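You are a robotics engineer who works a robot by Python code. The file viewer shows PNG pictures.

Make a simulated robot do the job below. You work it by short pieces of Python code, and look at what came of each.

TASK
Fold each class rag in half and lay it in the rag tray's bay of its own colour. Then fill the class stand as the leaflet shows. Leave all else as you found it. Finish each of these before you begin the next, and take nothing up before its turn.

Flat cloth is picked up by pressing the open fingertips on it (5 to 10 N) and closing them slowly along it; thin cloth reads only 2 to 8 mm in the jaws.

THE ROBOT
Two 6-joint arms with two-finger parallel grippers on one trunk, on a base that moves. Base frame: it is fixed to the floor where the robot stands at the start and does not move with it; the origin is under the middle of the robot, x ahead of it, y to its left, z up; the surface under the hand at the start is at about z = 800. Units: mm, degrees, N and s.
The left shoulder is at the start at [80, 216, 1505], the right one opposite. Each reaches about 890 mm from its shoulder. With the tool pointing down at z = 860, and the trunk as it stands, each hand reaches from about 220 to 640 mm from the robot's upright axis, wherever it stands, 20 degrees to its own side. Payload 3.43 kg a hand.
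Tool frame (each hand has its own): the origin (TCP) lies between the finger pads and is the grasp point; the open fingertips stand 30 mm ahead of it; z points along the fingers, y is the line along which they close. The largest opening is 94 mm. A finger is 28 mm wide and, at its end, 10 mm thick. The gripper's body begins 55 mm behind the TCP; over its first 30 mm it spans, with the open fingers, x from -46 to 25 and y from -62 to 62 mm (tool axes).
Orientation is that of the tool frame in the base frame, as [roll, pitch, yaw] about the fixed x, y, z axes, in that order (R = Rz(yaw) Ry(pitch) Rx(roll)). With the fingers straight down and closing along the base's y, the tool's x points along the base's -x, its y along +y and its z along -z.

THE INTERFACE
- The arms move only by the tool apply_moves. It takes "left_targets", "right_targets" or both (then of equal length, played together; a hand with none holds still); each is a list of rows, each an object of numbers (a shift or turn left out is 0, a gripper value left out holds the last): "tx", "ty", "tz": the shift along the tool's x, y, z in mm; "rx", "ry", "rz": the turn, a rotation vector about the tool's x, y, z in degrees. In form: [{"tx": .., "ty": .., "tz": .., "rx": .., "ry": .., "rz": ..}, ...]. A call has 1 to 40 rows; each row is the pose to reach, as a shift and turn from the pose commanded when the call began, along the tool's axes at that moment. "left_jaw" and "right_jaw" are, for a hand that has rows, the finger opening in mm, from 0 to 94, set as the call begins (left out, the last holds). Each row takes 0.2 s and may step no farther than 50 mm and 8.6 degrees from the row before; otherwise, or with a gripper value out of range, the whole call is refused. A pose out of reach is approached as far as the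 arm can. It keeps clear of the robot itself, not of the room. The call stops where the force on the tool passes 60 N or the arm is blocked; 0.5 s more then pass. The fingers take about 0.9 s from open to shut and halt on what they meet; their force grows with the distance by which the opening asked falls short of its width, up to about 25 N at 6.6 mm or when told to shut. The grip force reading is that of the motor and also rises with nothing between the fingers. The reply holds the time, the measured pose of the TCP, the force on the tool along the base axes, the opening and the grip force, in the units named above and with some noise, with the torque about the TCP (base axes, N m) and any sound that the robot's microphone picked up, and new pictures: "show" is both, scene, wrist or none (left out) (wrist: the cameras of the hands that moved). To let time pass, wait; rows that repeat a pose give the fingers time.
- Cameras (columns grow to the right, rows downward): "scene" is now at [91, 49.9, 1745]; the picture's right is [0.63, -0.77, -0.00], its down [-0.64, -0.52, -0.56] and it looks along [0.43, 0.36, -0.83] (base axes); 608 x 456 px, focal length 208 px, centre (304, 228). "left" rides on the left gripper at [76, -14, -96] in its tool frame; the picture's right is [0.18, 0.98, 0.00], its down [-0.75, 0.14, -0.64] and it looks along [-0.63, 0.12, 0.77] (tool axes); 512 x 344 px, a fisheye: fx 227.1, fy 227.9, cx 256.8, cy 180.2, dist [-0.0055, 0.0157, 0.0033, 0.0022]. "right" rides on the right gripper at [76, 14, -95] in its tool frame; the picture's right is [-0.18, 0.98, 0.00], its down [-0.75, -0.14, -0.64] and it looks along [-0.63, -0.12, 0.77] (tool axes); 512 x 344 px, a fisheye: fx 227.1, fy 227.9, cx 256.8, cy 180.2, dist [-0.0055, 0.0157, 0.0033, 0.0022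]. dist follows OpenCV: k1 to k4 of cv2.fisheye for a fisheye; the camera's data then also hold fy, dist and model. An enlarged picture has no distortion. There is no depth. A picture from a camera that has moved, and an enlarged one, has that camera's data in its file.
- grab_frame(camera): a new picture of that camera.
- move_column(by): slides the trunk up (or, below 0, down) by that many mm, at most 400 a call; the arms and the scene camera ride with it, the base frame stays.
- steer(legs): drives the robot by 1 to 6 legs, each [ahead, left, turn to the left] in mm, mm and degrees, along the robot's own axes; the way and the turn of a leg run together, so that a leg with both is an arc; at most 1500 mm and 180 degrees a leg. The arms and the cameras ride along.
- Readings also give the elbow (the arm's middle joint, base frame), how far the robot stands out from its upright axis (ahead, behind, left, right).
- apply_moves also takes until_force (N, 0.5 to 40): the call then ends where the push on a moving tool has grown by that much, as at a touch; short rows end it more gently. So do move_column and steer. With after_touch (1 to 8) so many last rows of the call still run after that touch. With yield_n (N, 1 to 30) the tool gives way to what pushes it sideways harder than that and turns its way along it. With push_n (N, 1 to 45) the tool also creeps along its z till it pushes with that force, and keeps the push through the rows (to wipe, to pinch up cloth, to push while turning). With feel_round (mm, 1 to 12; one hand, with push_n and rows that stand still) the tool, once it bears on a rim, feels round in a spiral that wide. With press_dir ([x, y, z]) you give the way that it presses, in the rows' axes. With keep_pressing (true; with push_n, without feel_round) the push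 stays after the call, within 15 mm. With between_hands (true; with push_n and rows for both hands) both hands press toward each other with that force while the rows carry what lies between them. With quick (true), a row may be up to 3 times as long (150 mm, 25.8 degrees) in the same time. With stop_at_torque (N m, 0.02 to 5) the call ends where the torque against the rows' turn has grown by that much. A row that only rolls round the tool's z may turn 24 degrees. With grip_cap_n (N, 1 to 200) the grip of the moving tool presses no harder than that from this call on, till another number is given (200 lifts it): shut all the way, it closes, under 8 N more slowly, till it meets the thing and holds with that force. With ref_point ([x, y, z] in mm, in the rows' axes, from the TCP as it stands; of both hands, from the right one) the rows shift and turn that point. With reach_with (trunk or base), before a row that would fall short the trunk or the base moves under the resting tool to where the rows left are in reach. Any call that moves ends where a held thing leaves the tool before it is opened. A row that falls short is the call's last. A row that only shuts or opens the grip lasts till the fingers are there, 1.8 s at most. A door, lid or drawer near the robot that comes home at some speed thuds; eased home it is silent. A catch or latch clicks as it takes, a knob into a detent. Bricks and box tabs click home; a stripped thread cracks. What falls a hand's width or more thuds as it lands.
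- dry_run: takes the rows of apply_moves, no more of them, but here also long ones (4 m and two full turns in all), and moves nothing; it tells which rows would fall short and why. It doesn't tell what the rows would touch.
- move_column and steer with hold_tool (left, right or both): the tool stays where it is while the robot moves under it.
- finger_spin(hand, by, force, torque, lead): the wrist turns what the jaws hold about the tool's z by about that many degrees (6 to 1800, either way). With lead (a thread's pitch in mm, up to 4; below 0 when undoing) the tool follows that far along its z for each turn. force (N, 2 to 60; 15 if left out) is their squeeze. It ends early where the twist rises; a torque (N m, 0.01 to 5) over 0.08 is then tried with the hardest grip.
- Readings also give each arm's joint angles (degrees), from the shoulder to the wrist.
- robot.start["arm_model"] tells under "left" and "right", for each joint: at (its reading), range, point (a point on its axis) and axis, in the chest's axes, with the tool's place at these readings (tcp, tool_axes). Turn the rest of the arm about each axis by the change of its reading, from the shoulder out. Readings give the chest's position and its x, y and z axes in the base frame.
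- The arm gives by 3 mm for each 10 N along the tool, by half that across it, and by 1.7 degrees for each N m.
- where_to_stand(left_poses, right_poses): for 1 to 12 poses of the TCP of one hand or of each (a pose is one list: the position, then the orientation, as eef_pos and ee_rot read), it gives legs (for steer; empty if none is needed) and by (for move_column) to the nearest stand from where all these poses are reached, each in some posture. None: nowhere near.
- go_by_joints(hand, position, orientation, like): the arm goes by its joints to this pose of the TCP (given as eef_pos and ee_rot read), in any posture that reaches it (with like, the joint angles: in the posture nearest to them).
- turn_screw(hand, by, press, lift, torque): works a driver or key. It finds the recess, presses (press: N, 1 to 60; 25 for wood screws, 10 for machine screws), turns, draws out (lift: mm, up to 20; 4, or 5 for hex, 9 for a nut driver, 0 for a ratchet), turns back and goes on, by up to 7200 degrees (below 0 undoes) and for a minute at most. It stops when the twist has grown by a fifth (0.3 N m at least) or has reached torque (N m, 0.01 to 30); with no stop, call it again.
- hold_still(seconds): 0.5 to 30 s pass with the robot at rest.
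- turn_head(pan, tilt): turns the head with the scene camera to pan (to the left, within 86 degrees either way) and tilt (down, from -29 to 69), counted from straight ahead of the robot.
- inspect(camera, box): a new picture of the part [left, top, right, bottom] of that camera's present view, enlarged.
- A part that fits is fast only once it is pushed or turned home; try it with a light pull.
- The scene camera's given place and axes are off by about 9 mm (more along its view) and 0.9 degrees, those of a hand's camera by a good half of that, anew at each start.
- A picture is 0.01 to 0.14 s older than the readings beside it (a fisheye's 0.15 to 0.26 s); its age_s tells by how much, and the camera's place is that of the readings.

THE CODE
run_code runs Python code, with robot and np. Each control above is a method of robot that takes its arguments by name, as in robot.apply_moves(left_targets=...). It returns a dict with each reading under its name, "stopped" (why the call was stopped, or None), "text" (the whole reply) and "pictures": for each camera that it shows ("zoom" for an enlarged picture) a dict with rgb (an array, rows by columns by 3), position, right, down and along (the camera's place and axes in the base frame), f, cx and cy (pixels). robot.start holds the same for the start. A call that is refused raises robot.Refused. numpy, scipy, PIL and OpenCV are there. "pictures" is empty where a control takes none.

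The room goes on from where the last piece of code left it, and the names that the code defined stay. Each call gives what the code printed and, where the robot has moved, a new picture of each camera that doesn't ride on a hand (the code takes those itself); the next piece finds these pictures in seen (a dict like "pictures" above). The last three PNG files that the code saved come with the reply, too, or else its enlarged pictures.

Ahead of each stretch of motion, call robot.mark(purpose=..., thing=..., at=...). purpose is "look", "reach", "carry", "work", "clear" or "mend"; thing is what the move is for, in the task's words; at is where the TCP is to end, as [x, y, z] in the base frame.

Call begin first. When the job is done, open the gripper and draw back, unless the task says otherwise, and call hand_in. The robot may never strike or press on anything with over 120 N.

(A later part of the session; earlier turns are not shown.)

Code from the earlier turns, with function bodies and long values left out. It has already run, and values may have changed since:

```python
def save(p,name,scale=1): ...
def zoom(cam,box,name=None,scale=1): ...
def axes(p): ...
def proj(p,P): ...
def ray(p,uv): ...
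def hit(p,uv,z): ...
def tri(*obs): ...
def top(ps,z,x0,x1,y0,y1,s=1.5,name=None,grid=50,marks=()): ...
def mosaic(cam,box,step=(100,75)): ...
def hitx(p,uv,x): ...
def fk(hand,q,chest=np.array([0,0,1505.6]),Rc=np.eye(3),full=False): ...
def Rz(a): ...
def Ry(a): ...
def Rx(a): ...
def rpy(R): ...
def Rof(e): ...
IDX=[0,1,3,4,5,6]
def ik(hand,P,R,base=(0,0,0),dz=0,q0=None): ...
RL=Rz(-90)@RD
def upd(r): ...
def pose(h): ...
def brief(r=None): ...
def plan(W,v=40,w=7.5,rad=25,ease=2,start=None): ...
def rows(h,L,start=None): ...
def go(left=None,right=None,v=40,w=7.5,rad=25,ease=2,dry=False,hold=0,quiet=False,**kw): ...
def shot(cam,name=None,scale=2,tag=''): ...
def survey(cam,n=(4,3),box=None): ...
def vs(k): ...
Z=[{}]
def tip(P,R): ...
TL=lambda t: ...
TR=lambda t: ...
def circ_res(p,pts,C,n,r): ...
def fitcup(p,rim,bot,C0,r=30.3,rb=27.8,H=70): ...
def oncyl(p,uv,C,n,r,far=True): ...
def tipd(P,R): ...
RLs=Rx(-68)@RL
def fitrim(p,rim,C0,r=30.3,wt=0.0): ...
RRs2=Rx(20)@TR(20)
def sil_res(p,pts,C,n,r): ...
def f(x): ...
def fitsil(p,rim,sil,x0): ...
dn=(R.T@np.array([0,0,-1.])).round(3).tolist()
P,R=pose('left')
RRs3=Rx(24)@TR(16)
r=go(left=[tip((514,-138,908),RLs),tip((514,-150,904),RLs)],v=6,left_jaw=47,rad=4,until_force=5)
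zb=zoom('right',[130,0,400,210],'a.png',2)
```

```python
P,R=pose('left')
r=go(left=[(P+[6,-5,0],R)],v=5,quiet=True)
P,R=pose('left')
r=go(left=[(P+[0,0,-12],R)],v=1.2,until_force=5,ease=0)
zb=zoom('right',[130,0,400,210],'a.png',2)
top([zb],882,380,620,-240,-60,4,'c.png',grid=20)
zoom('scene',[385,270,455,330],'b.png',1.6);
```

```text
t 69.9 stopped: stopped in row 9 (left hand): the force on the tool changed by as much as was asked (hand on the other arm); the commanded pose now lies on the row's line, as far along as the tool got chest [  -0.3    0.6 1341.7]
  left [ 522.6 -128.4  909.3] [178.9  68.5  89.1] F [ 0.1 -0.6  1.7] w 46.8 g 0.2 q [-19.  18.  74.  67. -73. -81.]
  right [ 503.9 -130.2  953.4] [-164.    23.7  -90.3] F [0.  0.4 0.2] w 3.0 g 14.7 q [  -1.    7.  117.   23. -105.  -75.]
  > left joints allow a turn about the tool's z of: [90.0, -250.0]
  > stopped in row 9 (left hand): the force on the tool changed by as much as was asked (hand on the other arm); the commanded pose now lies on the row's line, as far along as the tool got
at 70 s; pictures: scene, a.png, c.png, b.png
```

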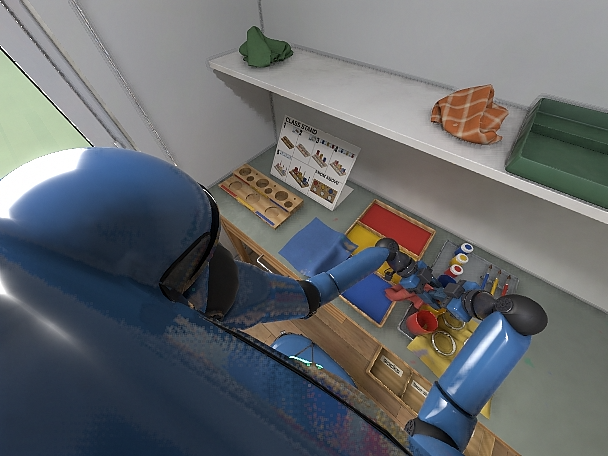

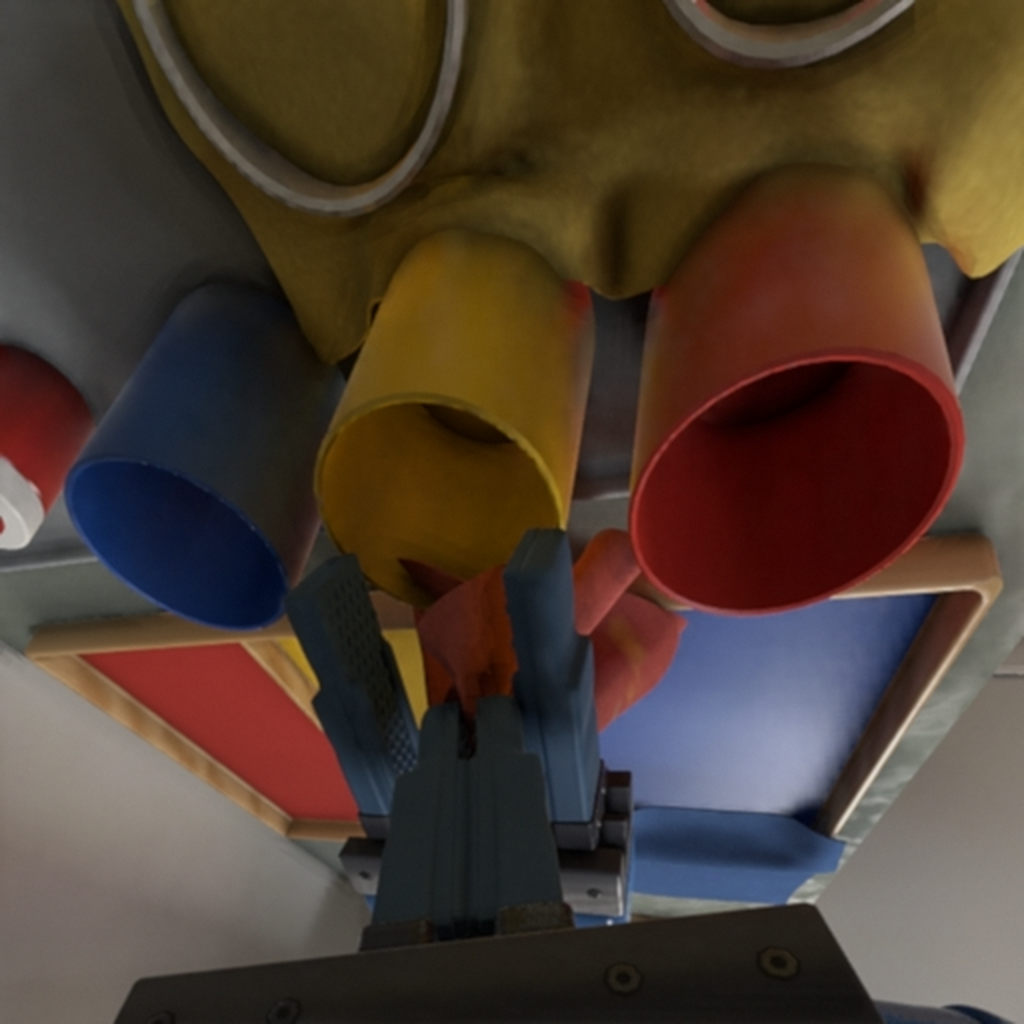

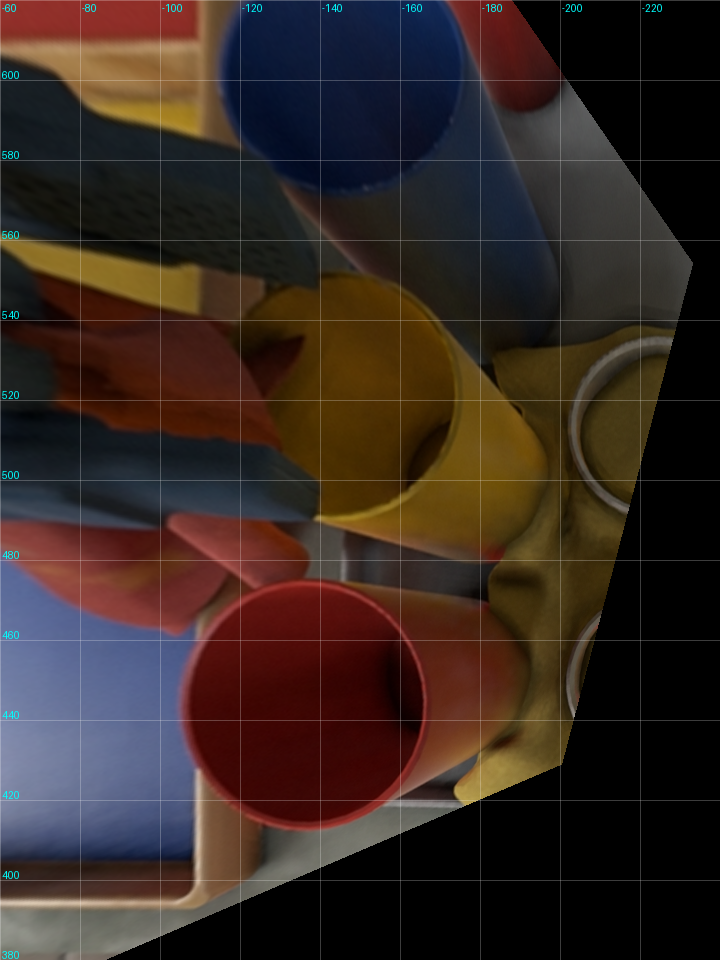

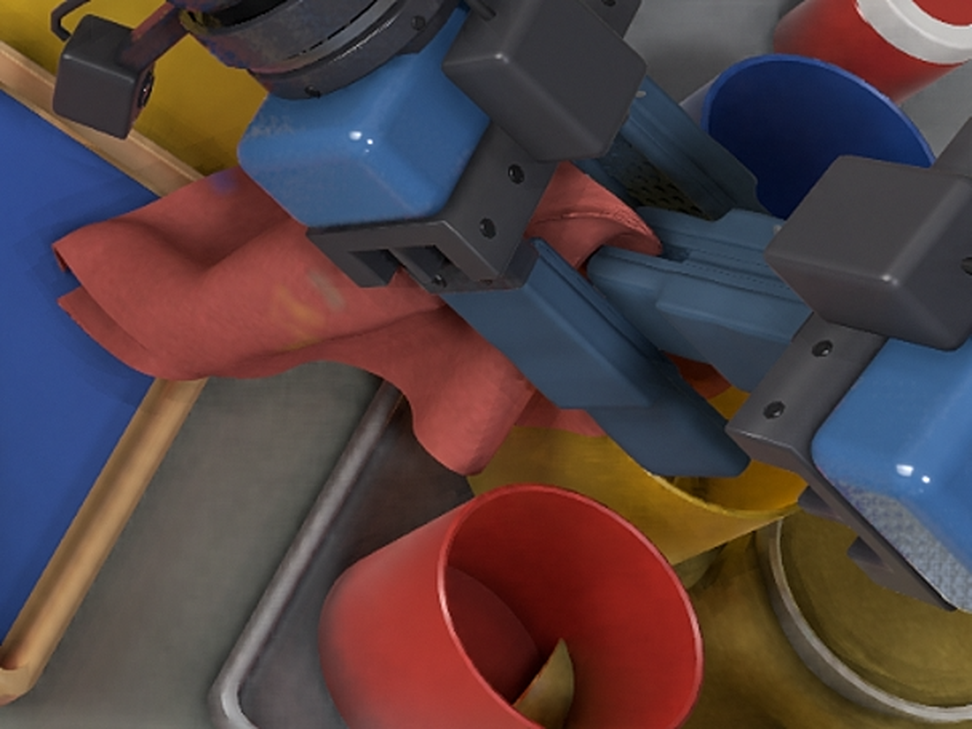

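```python
P,R=pose('right')
r=go(right=[(P+[7,0,2],R)],v=5,quiet=True)
P,R=pose('left'); dn=(R.T@np.array([0,0,-1.])).round(3).tolist()
r=upd(robot.apply_moves(left_targets=Z*6,push_n=8,press_dir=dn)); brief(r)
zb=zoom('right',[130,0,400,210],'a.png',2)
top([zb],882,380,620,-240,-60,4,'c.png',grid=20);
```

```text
t 72.4 stopped: None chest [  -1.1    0.8 1343.1]
  left [ 522.1 -128.5  908.8] [178.3  68.8  88.5] F [-0.7  0.3  6.7] w 47.2 g 0.4 q [-19.  18.  74.  67. -73. -82.]
  right [ 510.  -129.1  956. ] [-164.    23.7  -90.3] F [ 0.4  1.  -0.7] w 3.0 g 14.1 q [  -1.    8.  116.   23. -105.  -75.]
  > left joints allow a turn about the tool's z of: [90.0, -250.0]
at 72 s; pictures: scene, a.png, c.png
```

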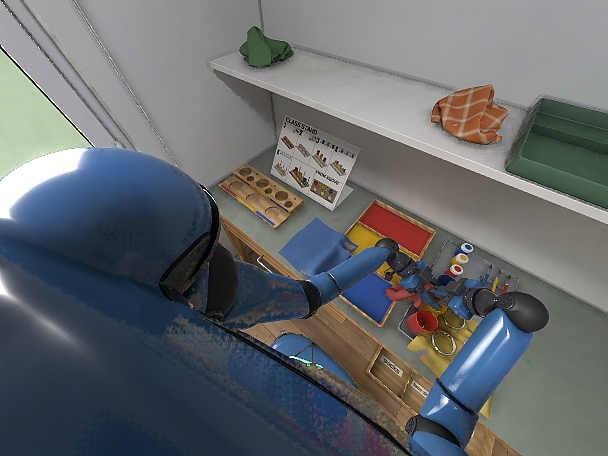

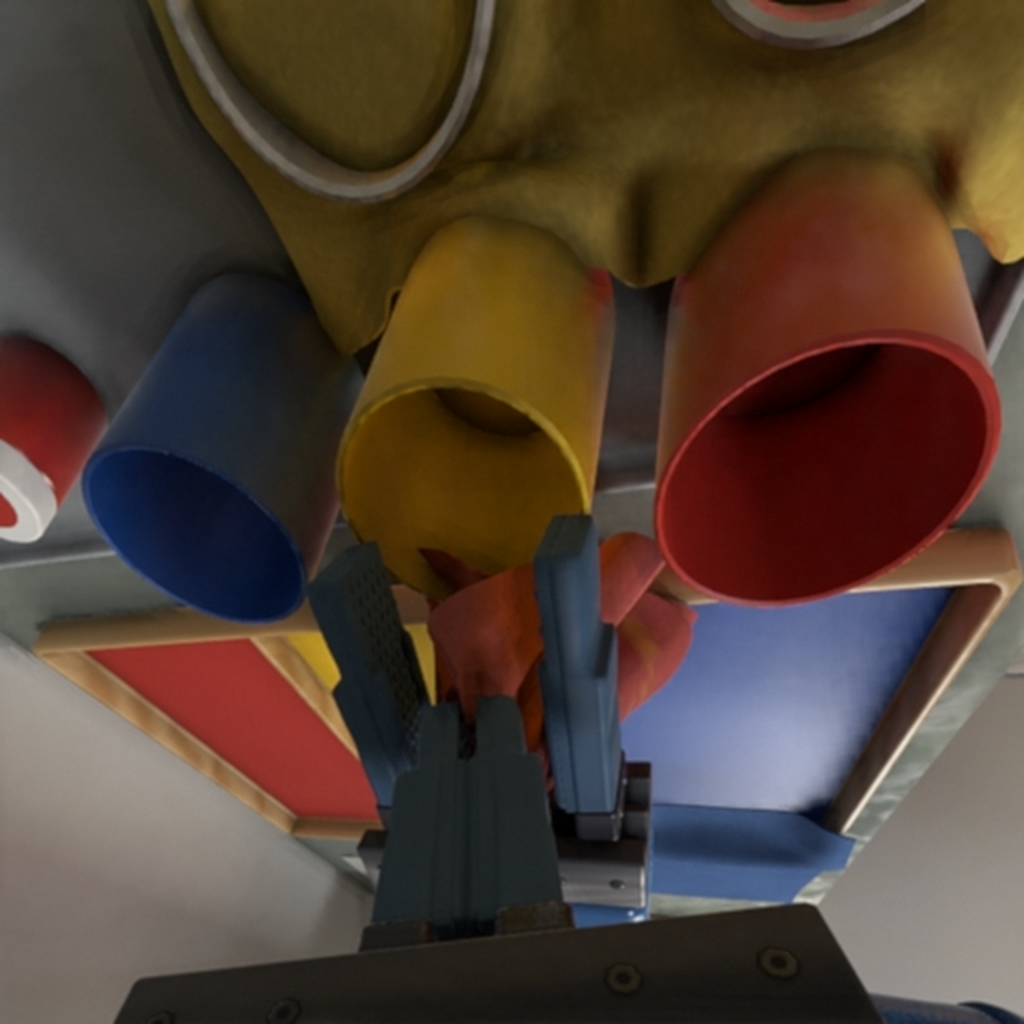

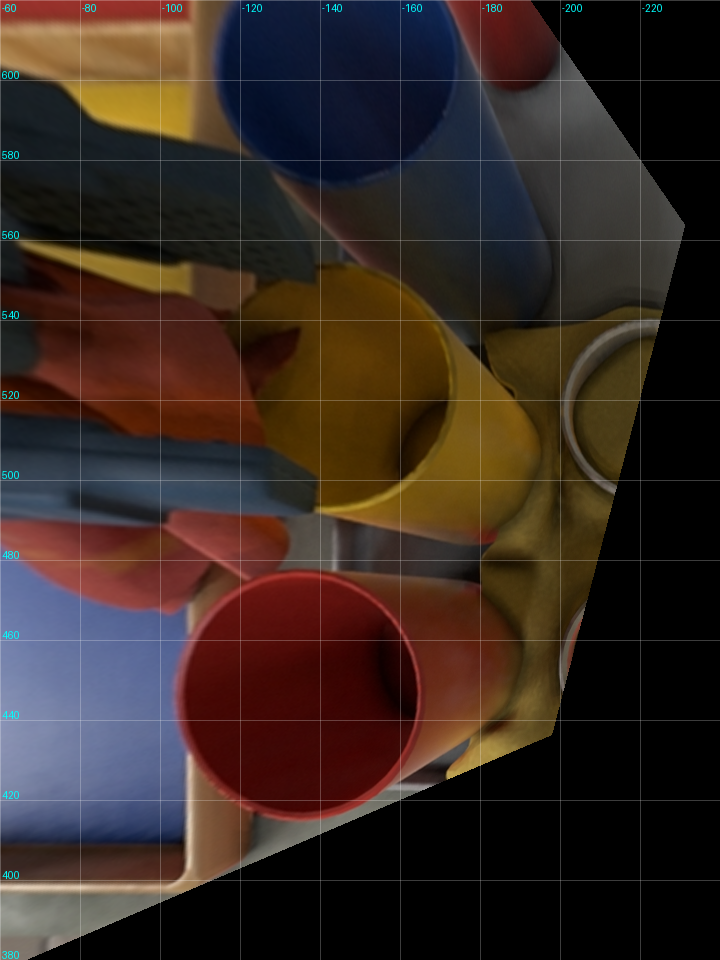

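```python
P,R=pose('right')
r=go(right=[(P+[1,0,26],Ry(-3)@R)],v=1.3,until_force=2.5,ease=0)
zb=zoom('right',[130,0,400,210],'a.png',2)
z2=zoom('right',[190,70,310,170],'b.png',2)
```

```text
t 74.9 stopped: stopped in row 10 (right hand): the force on the tool changed by as much as was asked; the commanded pose now lies on the row's line, as far along as the tool got chest [  -0.3   -0.4 1341.5]
  left [ 522.7 -128.7  909. ] [178.3  68.9  88.5] F [0.4 0.5 0.8] w 46.6 g 0.2 q [-19.  18.  74.  67. -73. -82.]
  right [ 512.6 -130.2  965.2] [-162.5   23.6  -89.8] F [-0.7 -0.4 -0.5] w 3.0 g 13.9 q [  -1.    9.  117.   23. -105.  -75.]
  > right joints allow a turn about the tool's z of: [240.0, -90.0]
  > stopped in row 10 (right hand): the force on the tool changed by as much as was asked; the commanded pose now lies on the row's line, as far along as the tool got
at 75 s; pictures: scene, a.png, b.png
```

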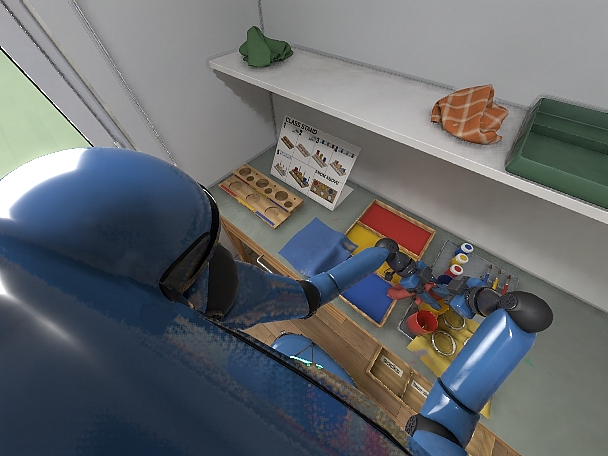

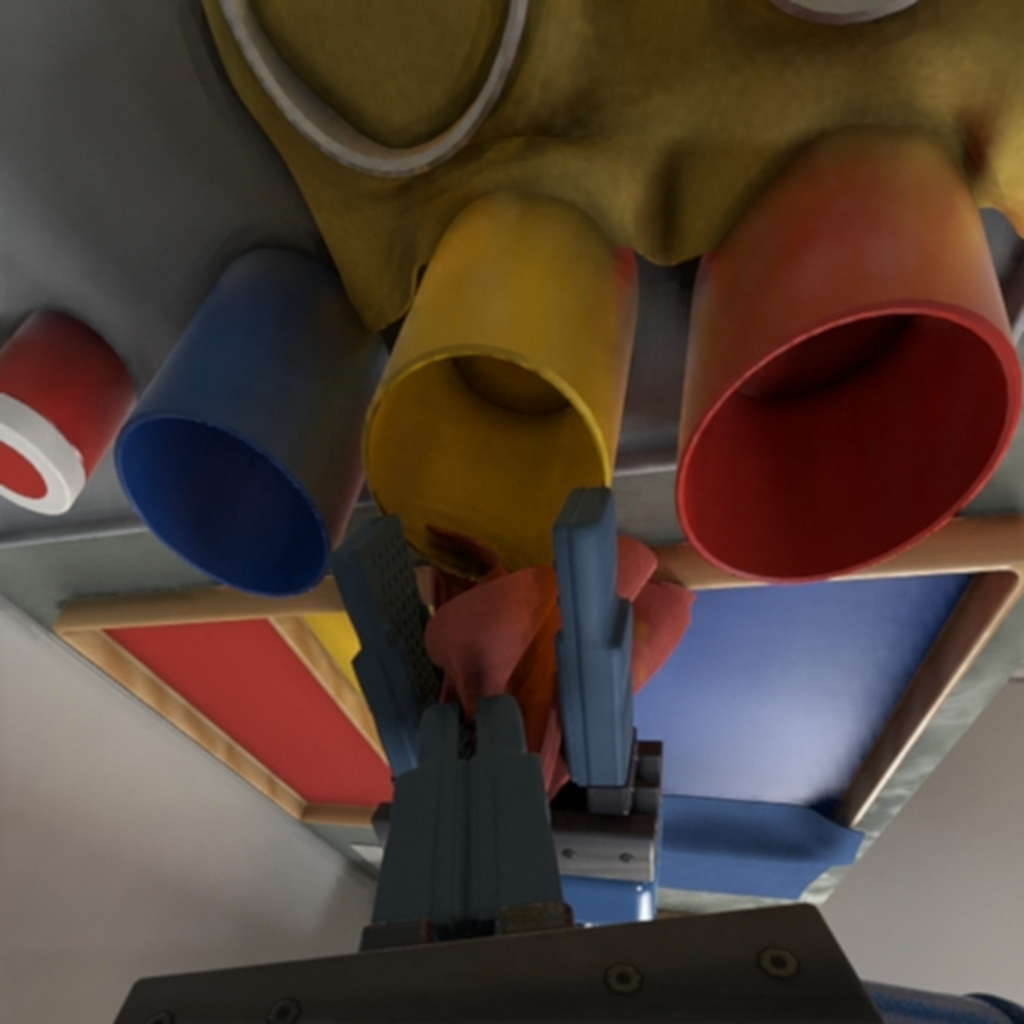

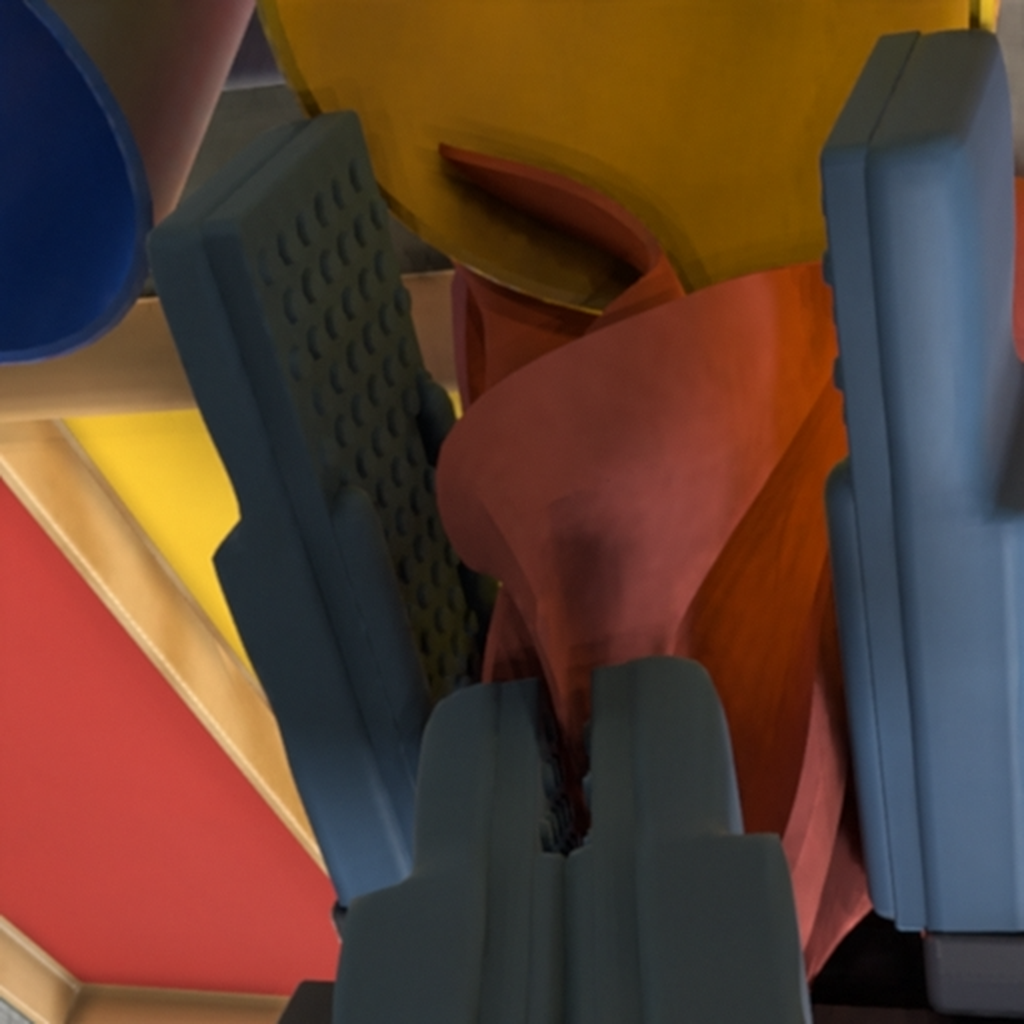

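```python
shot('left','a.png',2)
zoom('scene',[370,275,440,328],'b.png',1.6)
zoom('right',[205,95,275,150],'c.png',2);
```

```text
at 75 s; pictures: a.png, b.png, c.png
```

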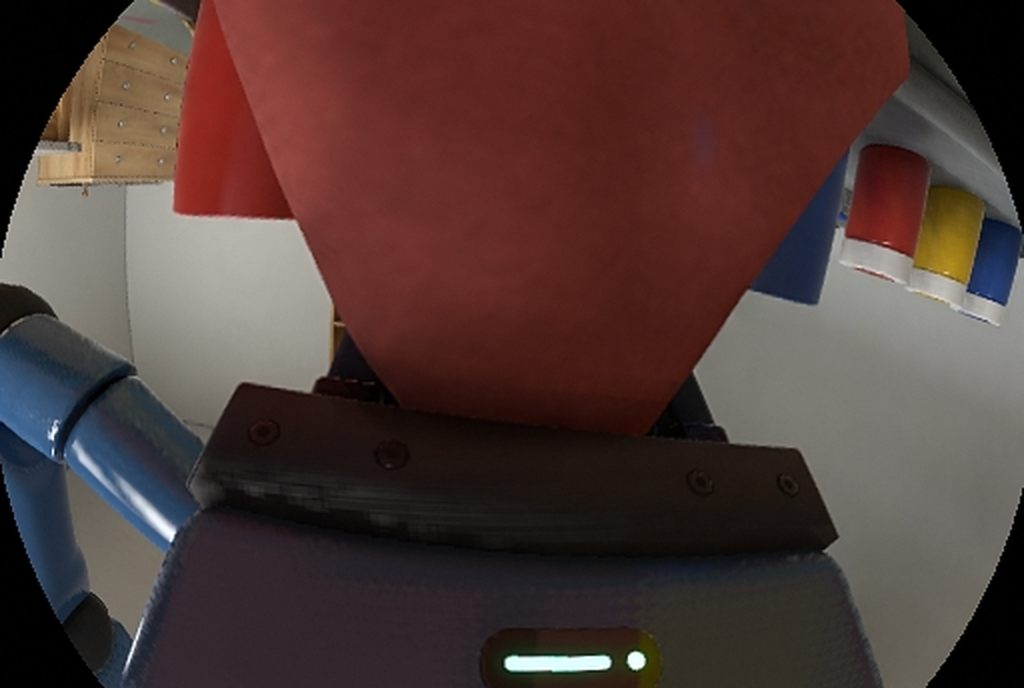

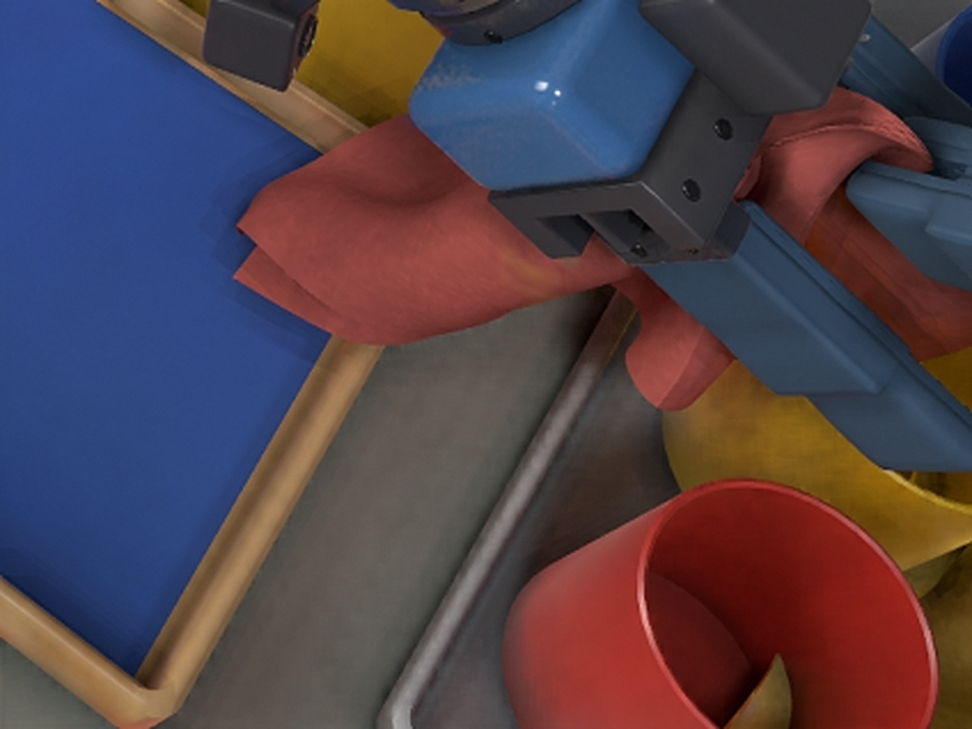

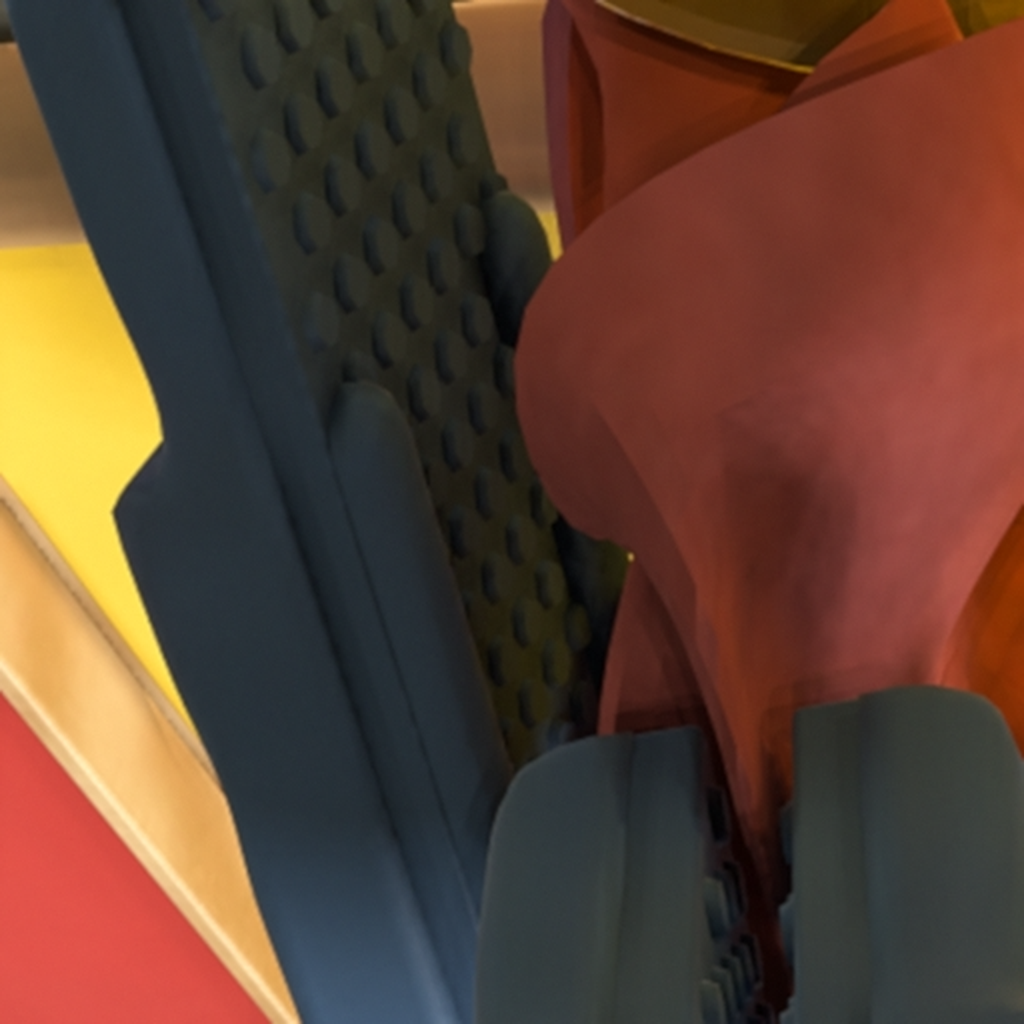

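```python
P,R=pose('left')
r=go(left=[(P+[-2,-1.5,1.2],R)],v=5,quiet=True)
P,R=pose('left'); dn=(R.T@np.array([0,0,-1.])).round(3).tolist()
r=upd(robot.apply_moves(left_targets=Z*7,push_n=18,press_dir=dn)); brief(r)
zb=zoom('right',[130,0,400,210],'a.png',2)
top([zb],882,380,620,-240,-60,4,'c.png',grid=20);
```

```text
t 76.9 stopped: None chest [  -0.9    0.4 1341.9]
  left [ 520.5 -128.3  906.7] [178.1  70.   88.5] F [-1.1  1.3 17.3] w 46.6 g 0.2 q [-19.  18.  72.  69. -72. -83.]
  right [ 511.  -129.5  965.5] [-162.5   23.6  -89.7] F [ 0.9 -1.4 -0.9] w 3.0 g 14.0 q [  -1.    9.  117.   23. -105.  -75.]
  > left joints allow a turn about the tool's z of: [90.0, -250.0]
at 77 s; pictures: scene, a.png, c.png
```

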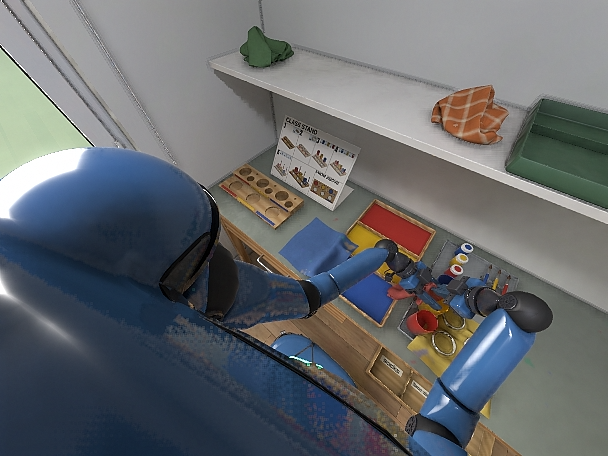

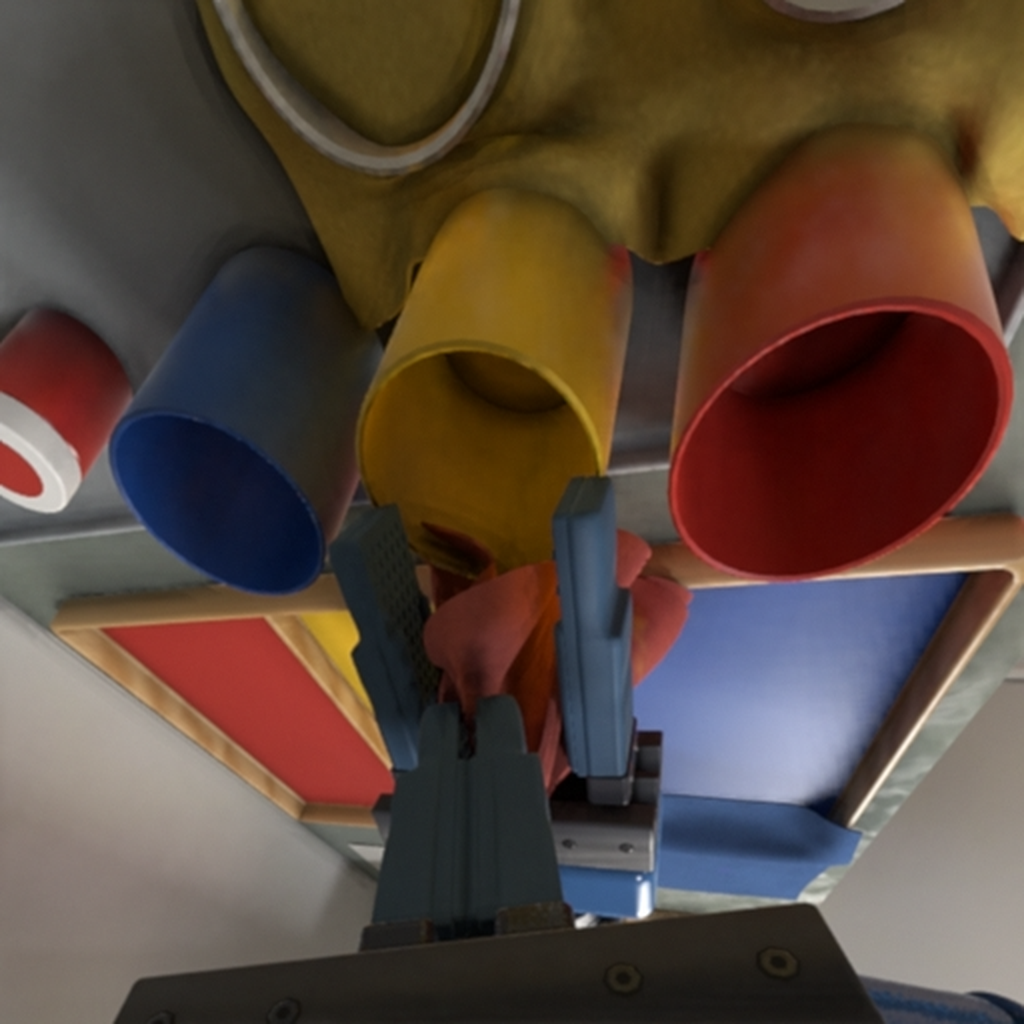

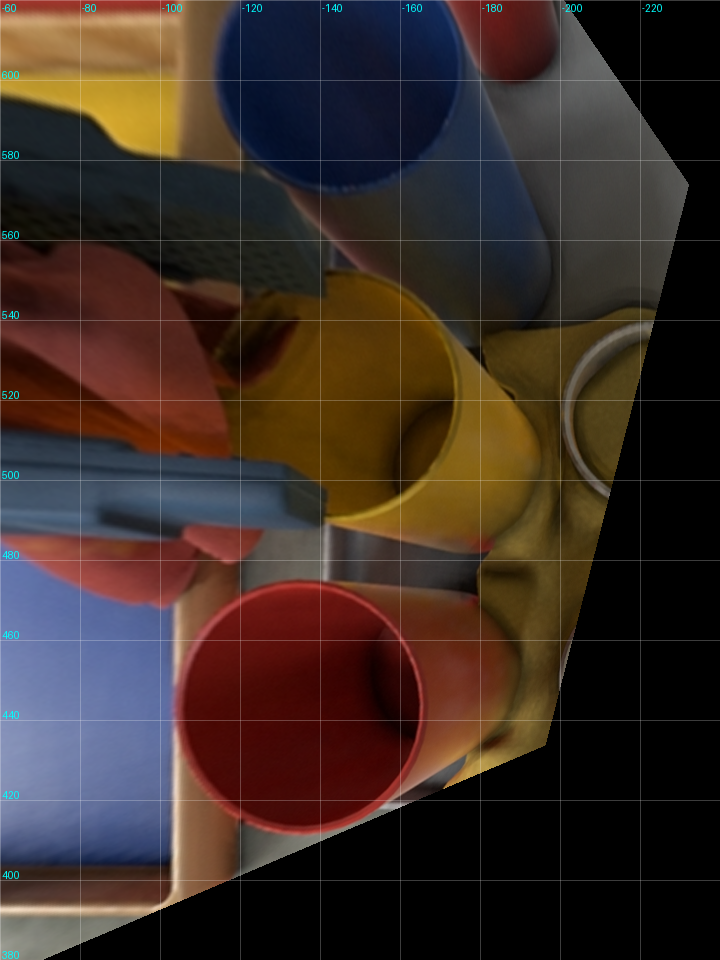

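```python
P,R=pose('right')
r=go(right=[(P+[2,6,28],Ry(-3)@R)],v=1.3,until_force=8,ease=0,grip_cap_n=200)
zb=zoom('right',[130,0,400,210],'a.png',2)
z2=zoom('right',[190,60,310,160],'b.png',2)
```

```text
t 82.7 stopped: None chest [  -0.7    0.2 1341.9]
  left [ 520.6 -128.7  906.7] [178.1  70.   88.5] F [-0.4  1.  17.7] w 46.6 g 0.2 q [-19.  18.  72.  69. -72. -83.]
  right [ 512.5 -124.3  993.1] [-159.2   23.6  -88.4] F [-0.1 -1.  -1. ] w 2.9 g 25.6 q [  -2.   10.  120.   23. -106.  -74.]
  > right joints allow a turn about the tool's z of: [240.0, -90.0]
at 83 s; pictures: scene, a.png, b.png
```

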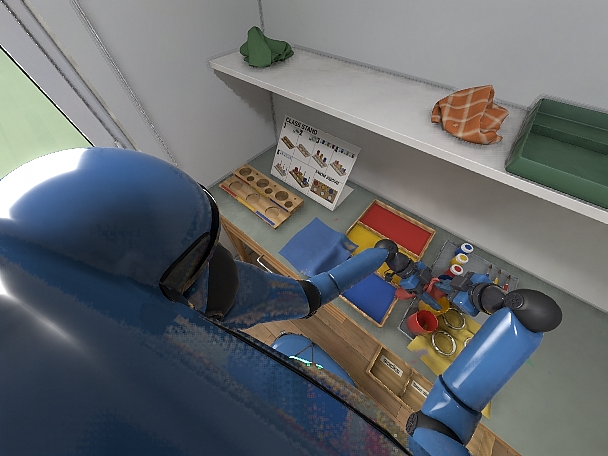

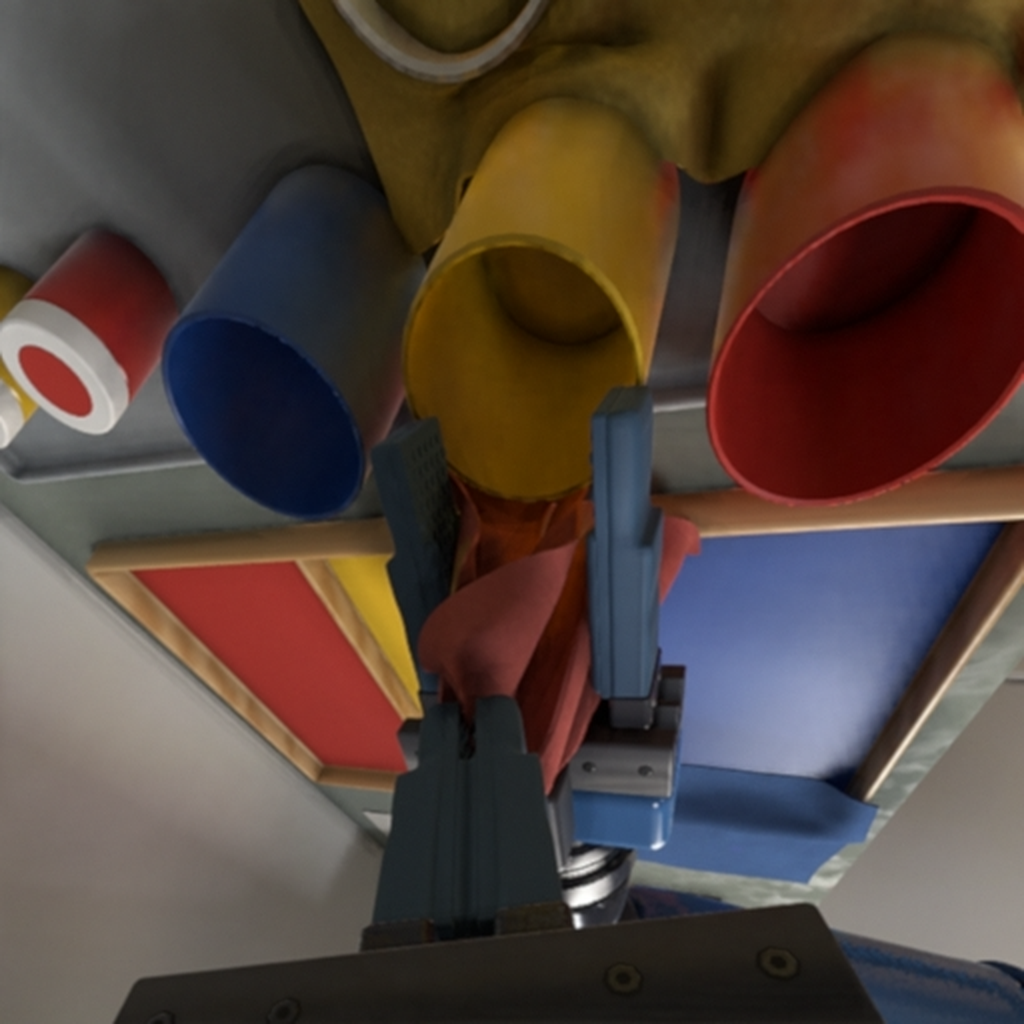

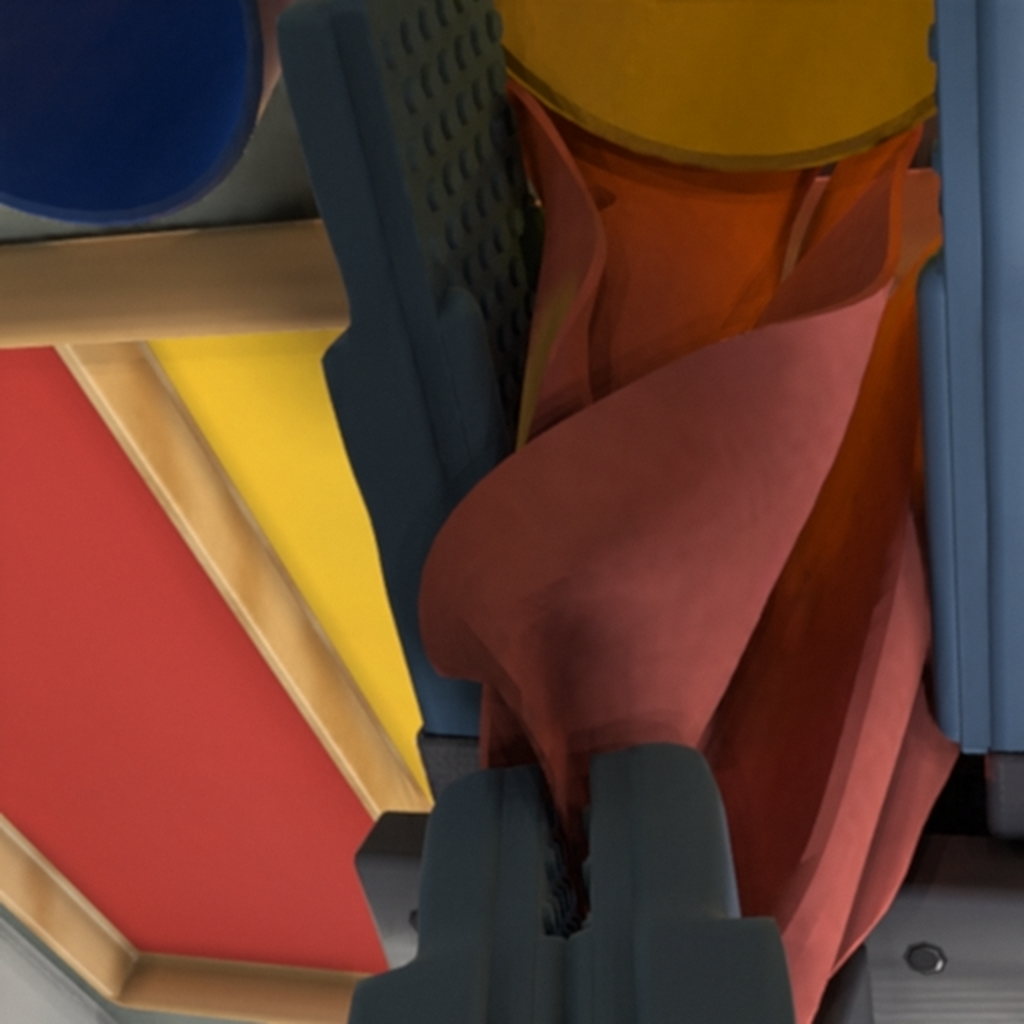

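```python
P,R=pose('left'); PR,RRc=pose('right')
r=go(left=[(P+[0,0,13],R)],v=8,quiet=True)
r=go(left=[tip((520,-100,912),RLs),tip((515,-25,925),Rx(-55)@RL),tip((495,60,925),Rx(-25)@TL(8))],
     right=[(PR+[0,15,0],RRc),(PR+[0,32,0],Rx(12)@TR(24)),tip((520,-72,958),Rx(3)@TR(26))],v=22,left_jaw=64)
shot('left','a.png',2); shot('right','b.png',2)
zoom('scene',[350,255,450,330],'c.png',1.6);
```

```text
t 87.6 stopped: None chest [   0.8   -0.1 1342. ]
  left [490.8  73.1 951.7] [171.8  25.2  90.2] F [-0.4 -0.3 -0.1] w 63.7 g 0.0 q [  -8.   10.  114.   25. -109.  -68.]
  right [505.8 -72.3 984.3] [-154.2    2.8  -89.9] F [-0.2  0.4 -0.5] w 2.9 g 24.6 q [ -22.   10.  121.   -7. -105.  -71.]
  > left joints allow a turn about the tool's z of: [100.0, -240.0]
  > right joints allow a turn about the tool's z of: [240.0, -100.0]
at 88 s; pictures: scene, a.png, b.png, c.png
```

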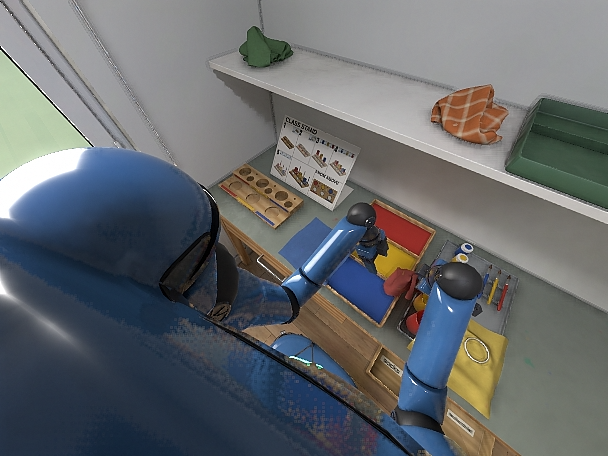

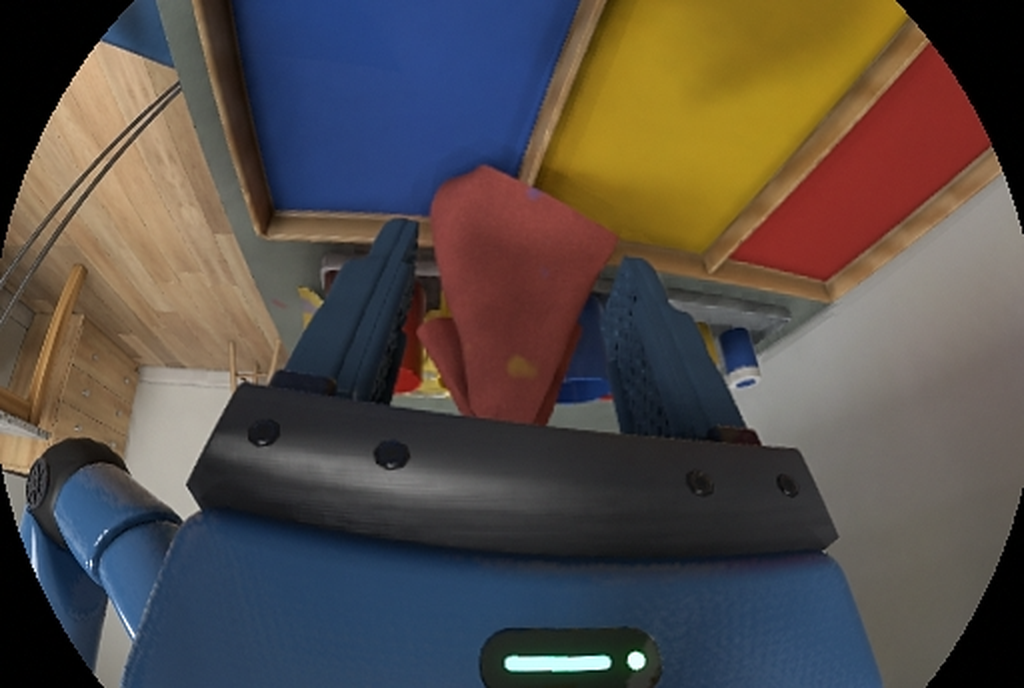

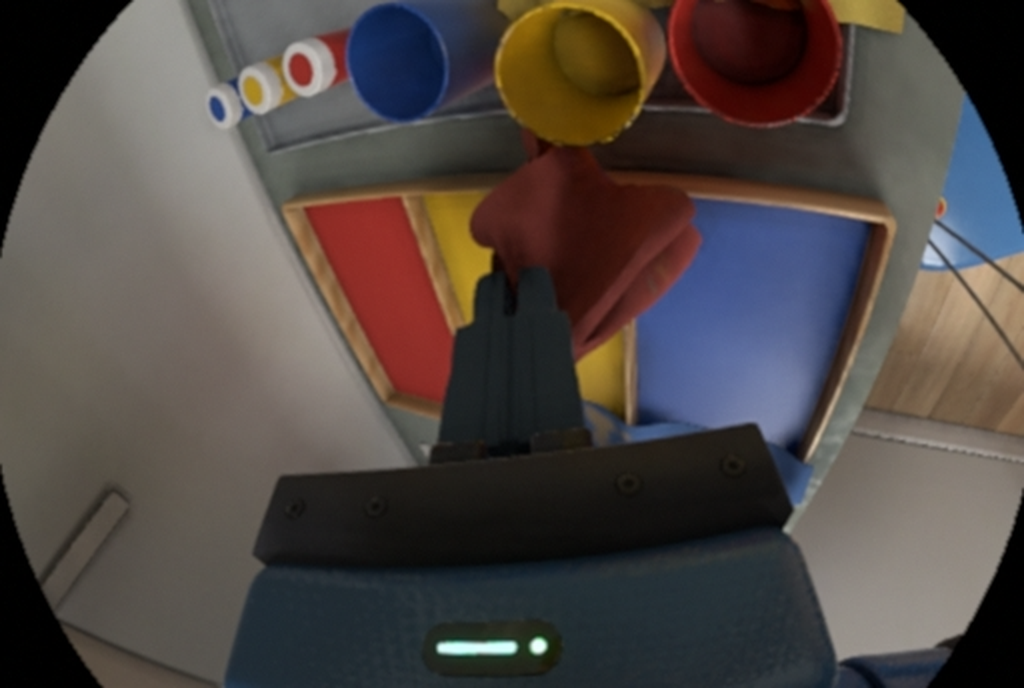

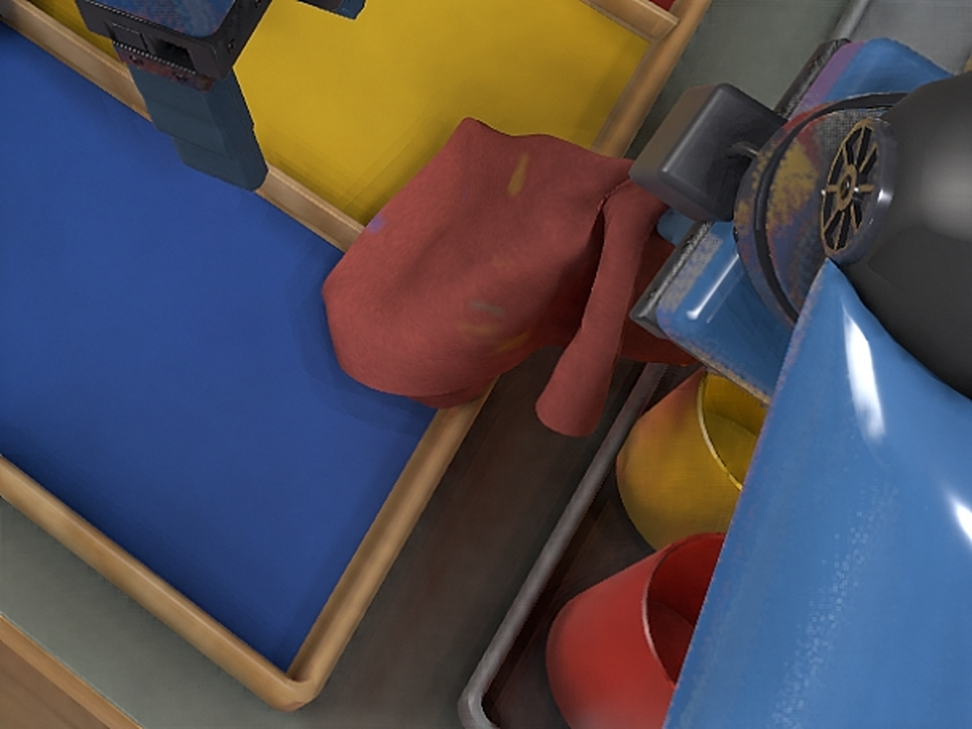

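```python
for roll,t,P in [(-30,15,(560,-20,1030)),(-45,10,(560,-20,1030)),(-45,15,(580,-20,1030)),(-60,5,(560,-20,1030)),(-60,0,(580,-40,1030))]:
    a=tip(P,Rx(roll)@TR(t)); q,e,pts=ik('right',*a,dz=-164); print(roll,t,q[IDX].round(),round(e,1),'wrist',pts[5],'elbow',pts[3])
for P in [(560,-10,880)]:
    a=tip(P,Rx(-68)@RL); q,e,pts=ik('left',*a,dz=-164); print(q[IDX].round(),round(e,1),'wrist',pts[5],'elbow',pts[3])
```

```text
-30 15 [ -36.   34.   88.  -40. -115.  -79.] 42.7 wrist [ 502.8   92.  1198.9] elbow [ 269.   -78.1 1062.6]
-45 10 [ -38.   41.   69.  -52. -115.  -79.] 52.8 wrist [ 530.5  142.  1163.8] elbow [ 286.7  -51.5 1091. ]
-45 15 [ -39.   40.   73.  -53. -115.  -82.] 25.2 wrist [ 523.4  138.7 1176.1] elbow [ 283.5  -53.  1087.4]
-60 5 [ -41.   71.    2.  -49. -113.  -53.] 35.6 wrist [ 571.6  205.7 1131.2] elbow [ 349.1   15.1 1259.1]
-60 0 [ -37.   72.    2.  -48. -113.  -55.] 20.3 wrist [ 599.1  175.3 1138.7] elbow [ 363.9   -1.7 1263.2]
[ -1.  21.  67.  68. -88. -92.] 0.0 wrist [560.  207.9 968. ] elbow [ 244.   212.9 1016.6]
at 88 s; pictures: none, as the robot has not moved
```

```python
robot.mark(purpose='mend',thing='red class rag',at=[535,-5,1055])
r=upd(robot.move_column(by=105,hold_tool='both')); brief(r)
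Lp=[tip((505,85,915),Rx(-45)@RL),tip((525,105,895),RLs)]
Rp=[tip((535,-30,995),TR(19)),tip((540,-5,1028),TR(13))]
go(left=Lp,right=Rp,v=18,dry=True)
```

```text
t 90.3 stopped: None chest [   0.2    0.8 1445.2]
  left [491.2  73.  951.4] [171.8  25.2  90.2] F [ 0.   0.1 -0.7] w 63.7 g 0.0 q [ -8.   5. 100.  23. -92. -76.]
  right [506.3 -72.9 984.7] [-154.2    2.8  -90. ] F [ 0.   0.3 -0.5] w 2.9 g 24.7 q [-22.   2. 109.  -7. -86. -69.]
dry 9 rows: every row is in reach
at 90 s; pictures: scene
```

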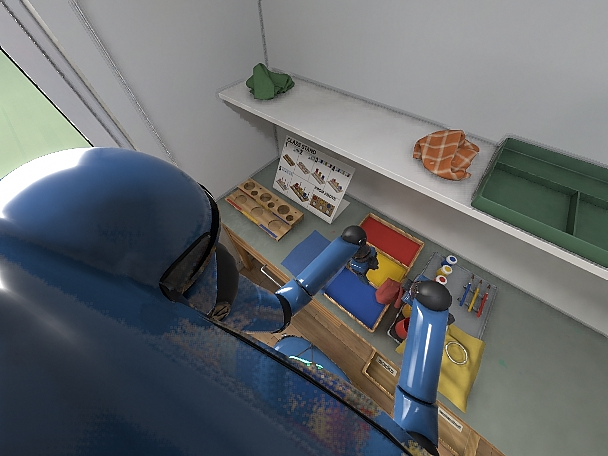

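```python
d=go(left=Lp,right=Rp,v=18,dry=True)
if 'every row is in reach' in d['text']:
    r=go(left=Lp,right=Rp,v=18,hold=2)
    pL=shot('left','a.png',2); shot('right','b.png',2)
    zS=zoom('scene',[345,225,455,320],'c.png',1.6)
```

```text
dry 9 rows: every row is in reach
t 92.6 stopped: None chest [   0.3    0.6 1445.2]
  left [523.9 133.6 907.8] [-179.7   68.    90. ] F [-0.3 -0.9  0.5] w 63.7 g 0.1 q [  14.   22.   49.   65.  -95. -113.]
  right [ 530.9   -5.7 1058.8] [-166.9    0.3  -90. ] F [-0.8 -0.6 -1.8] w 2.9 g 24.9 q [ -27.   21.  100.   -6. -110.  -65.]
  > left joints allow a turn about the tool's z of: [60.0, -280.0]
  > right joints allow a turn about the tool's z of: [230.0, -100.0]
at 93 s; pictures: scene, a.png, b.png, c.png
```

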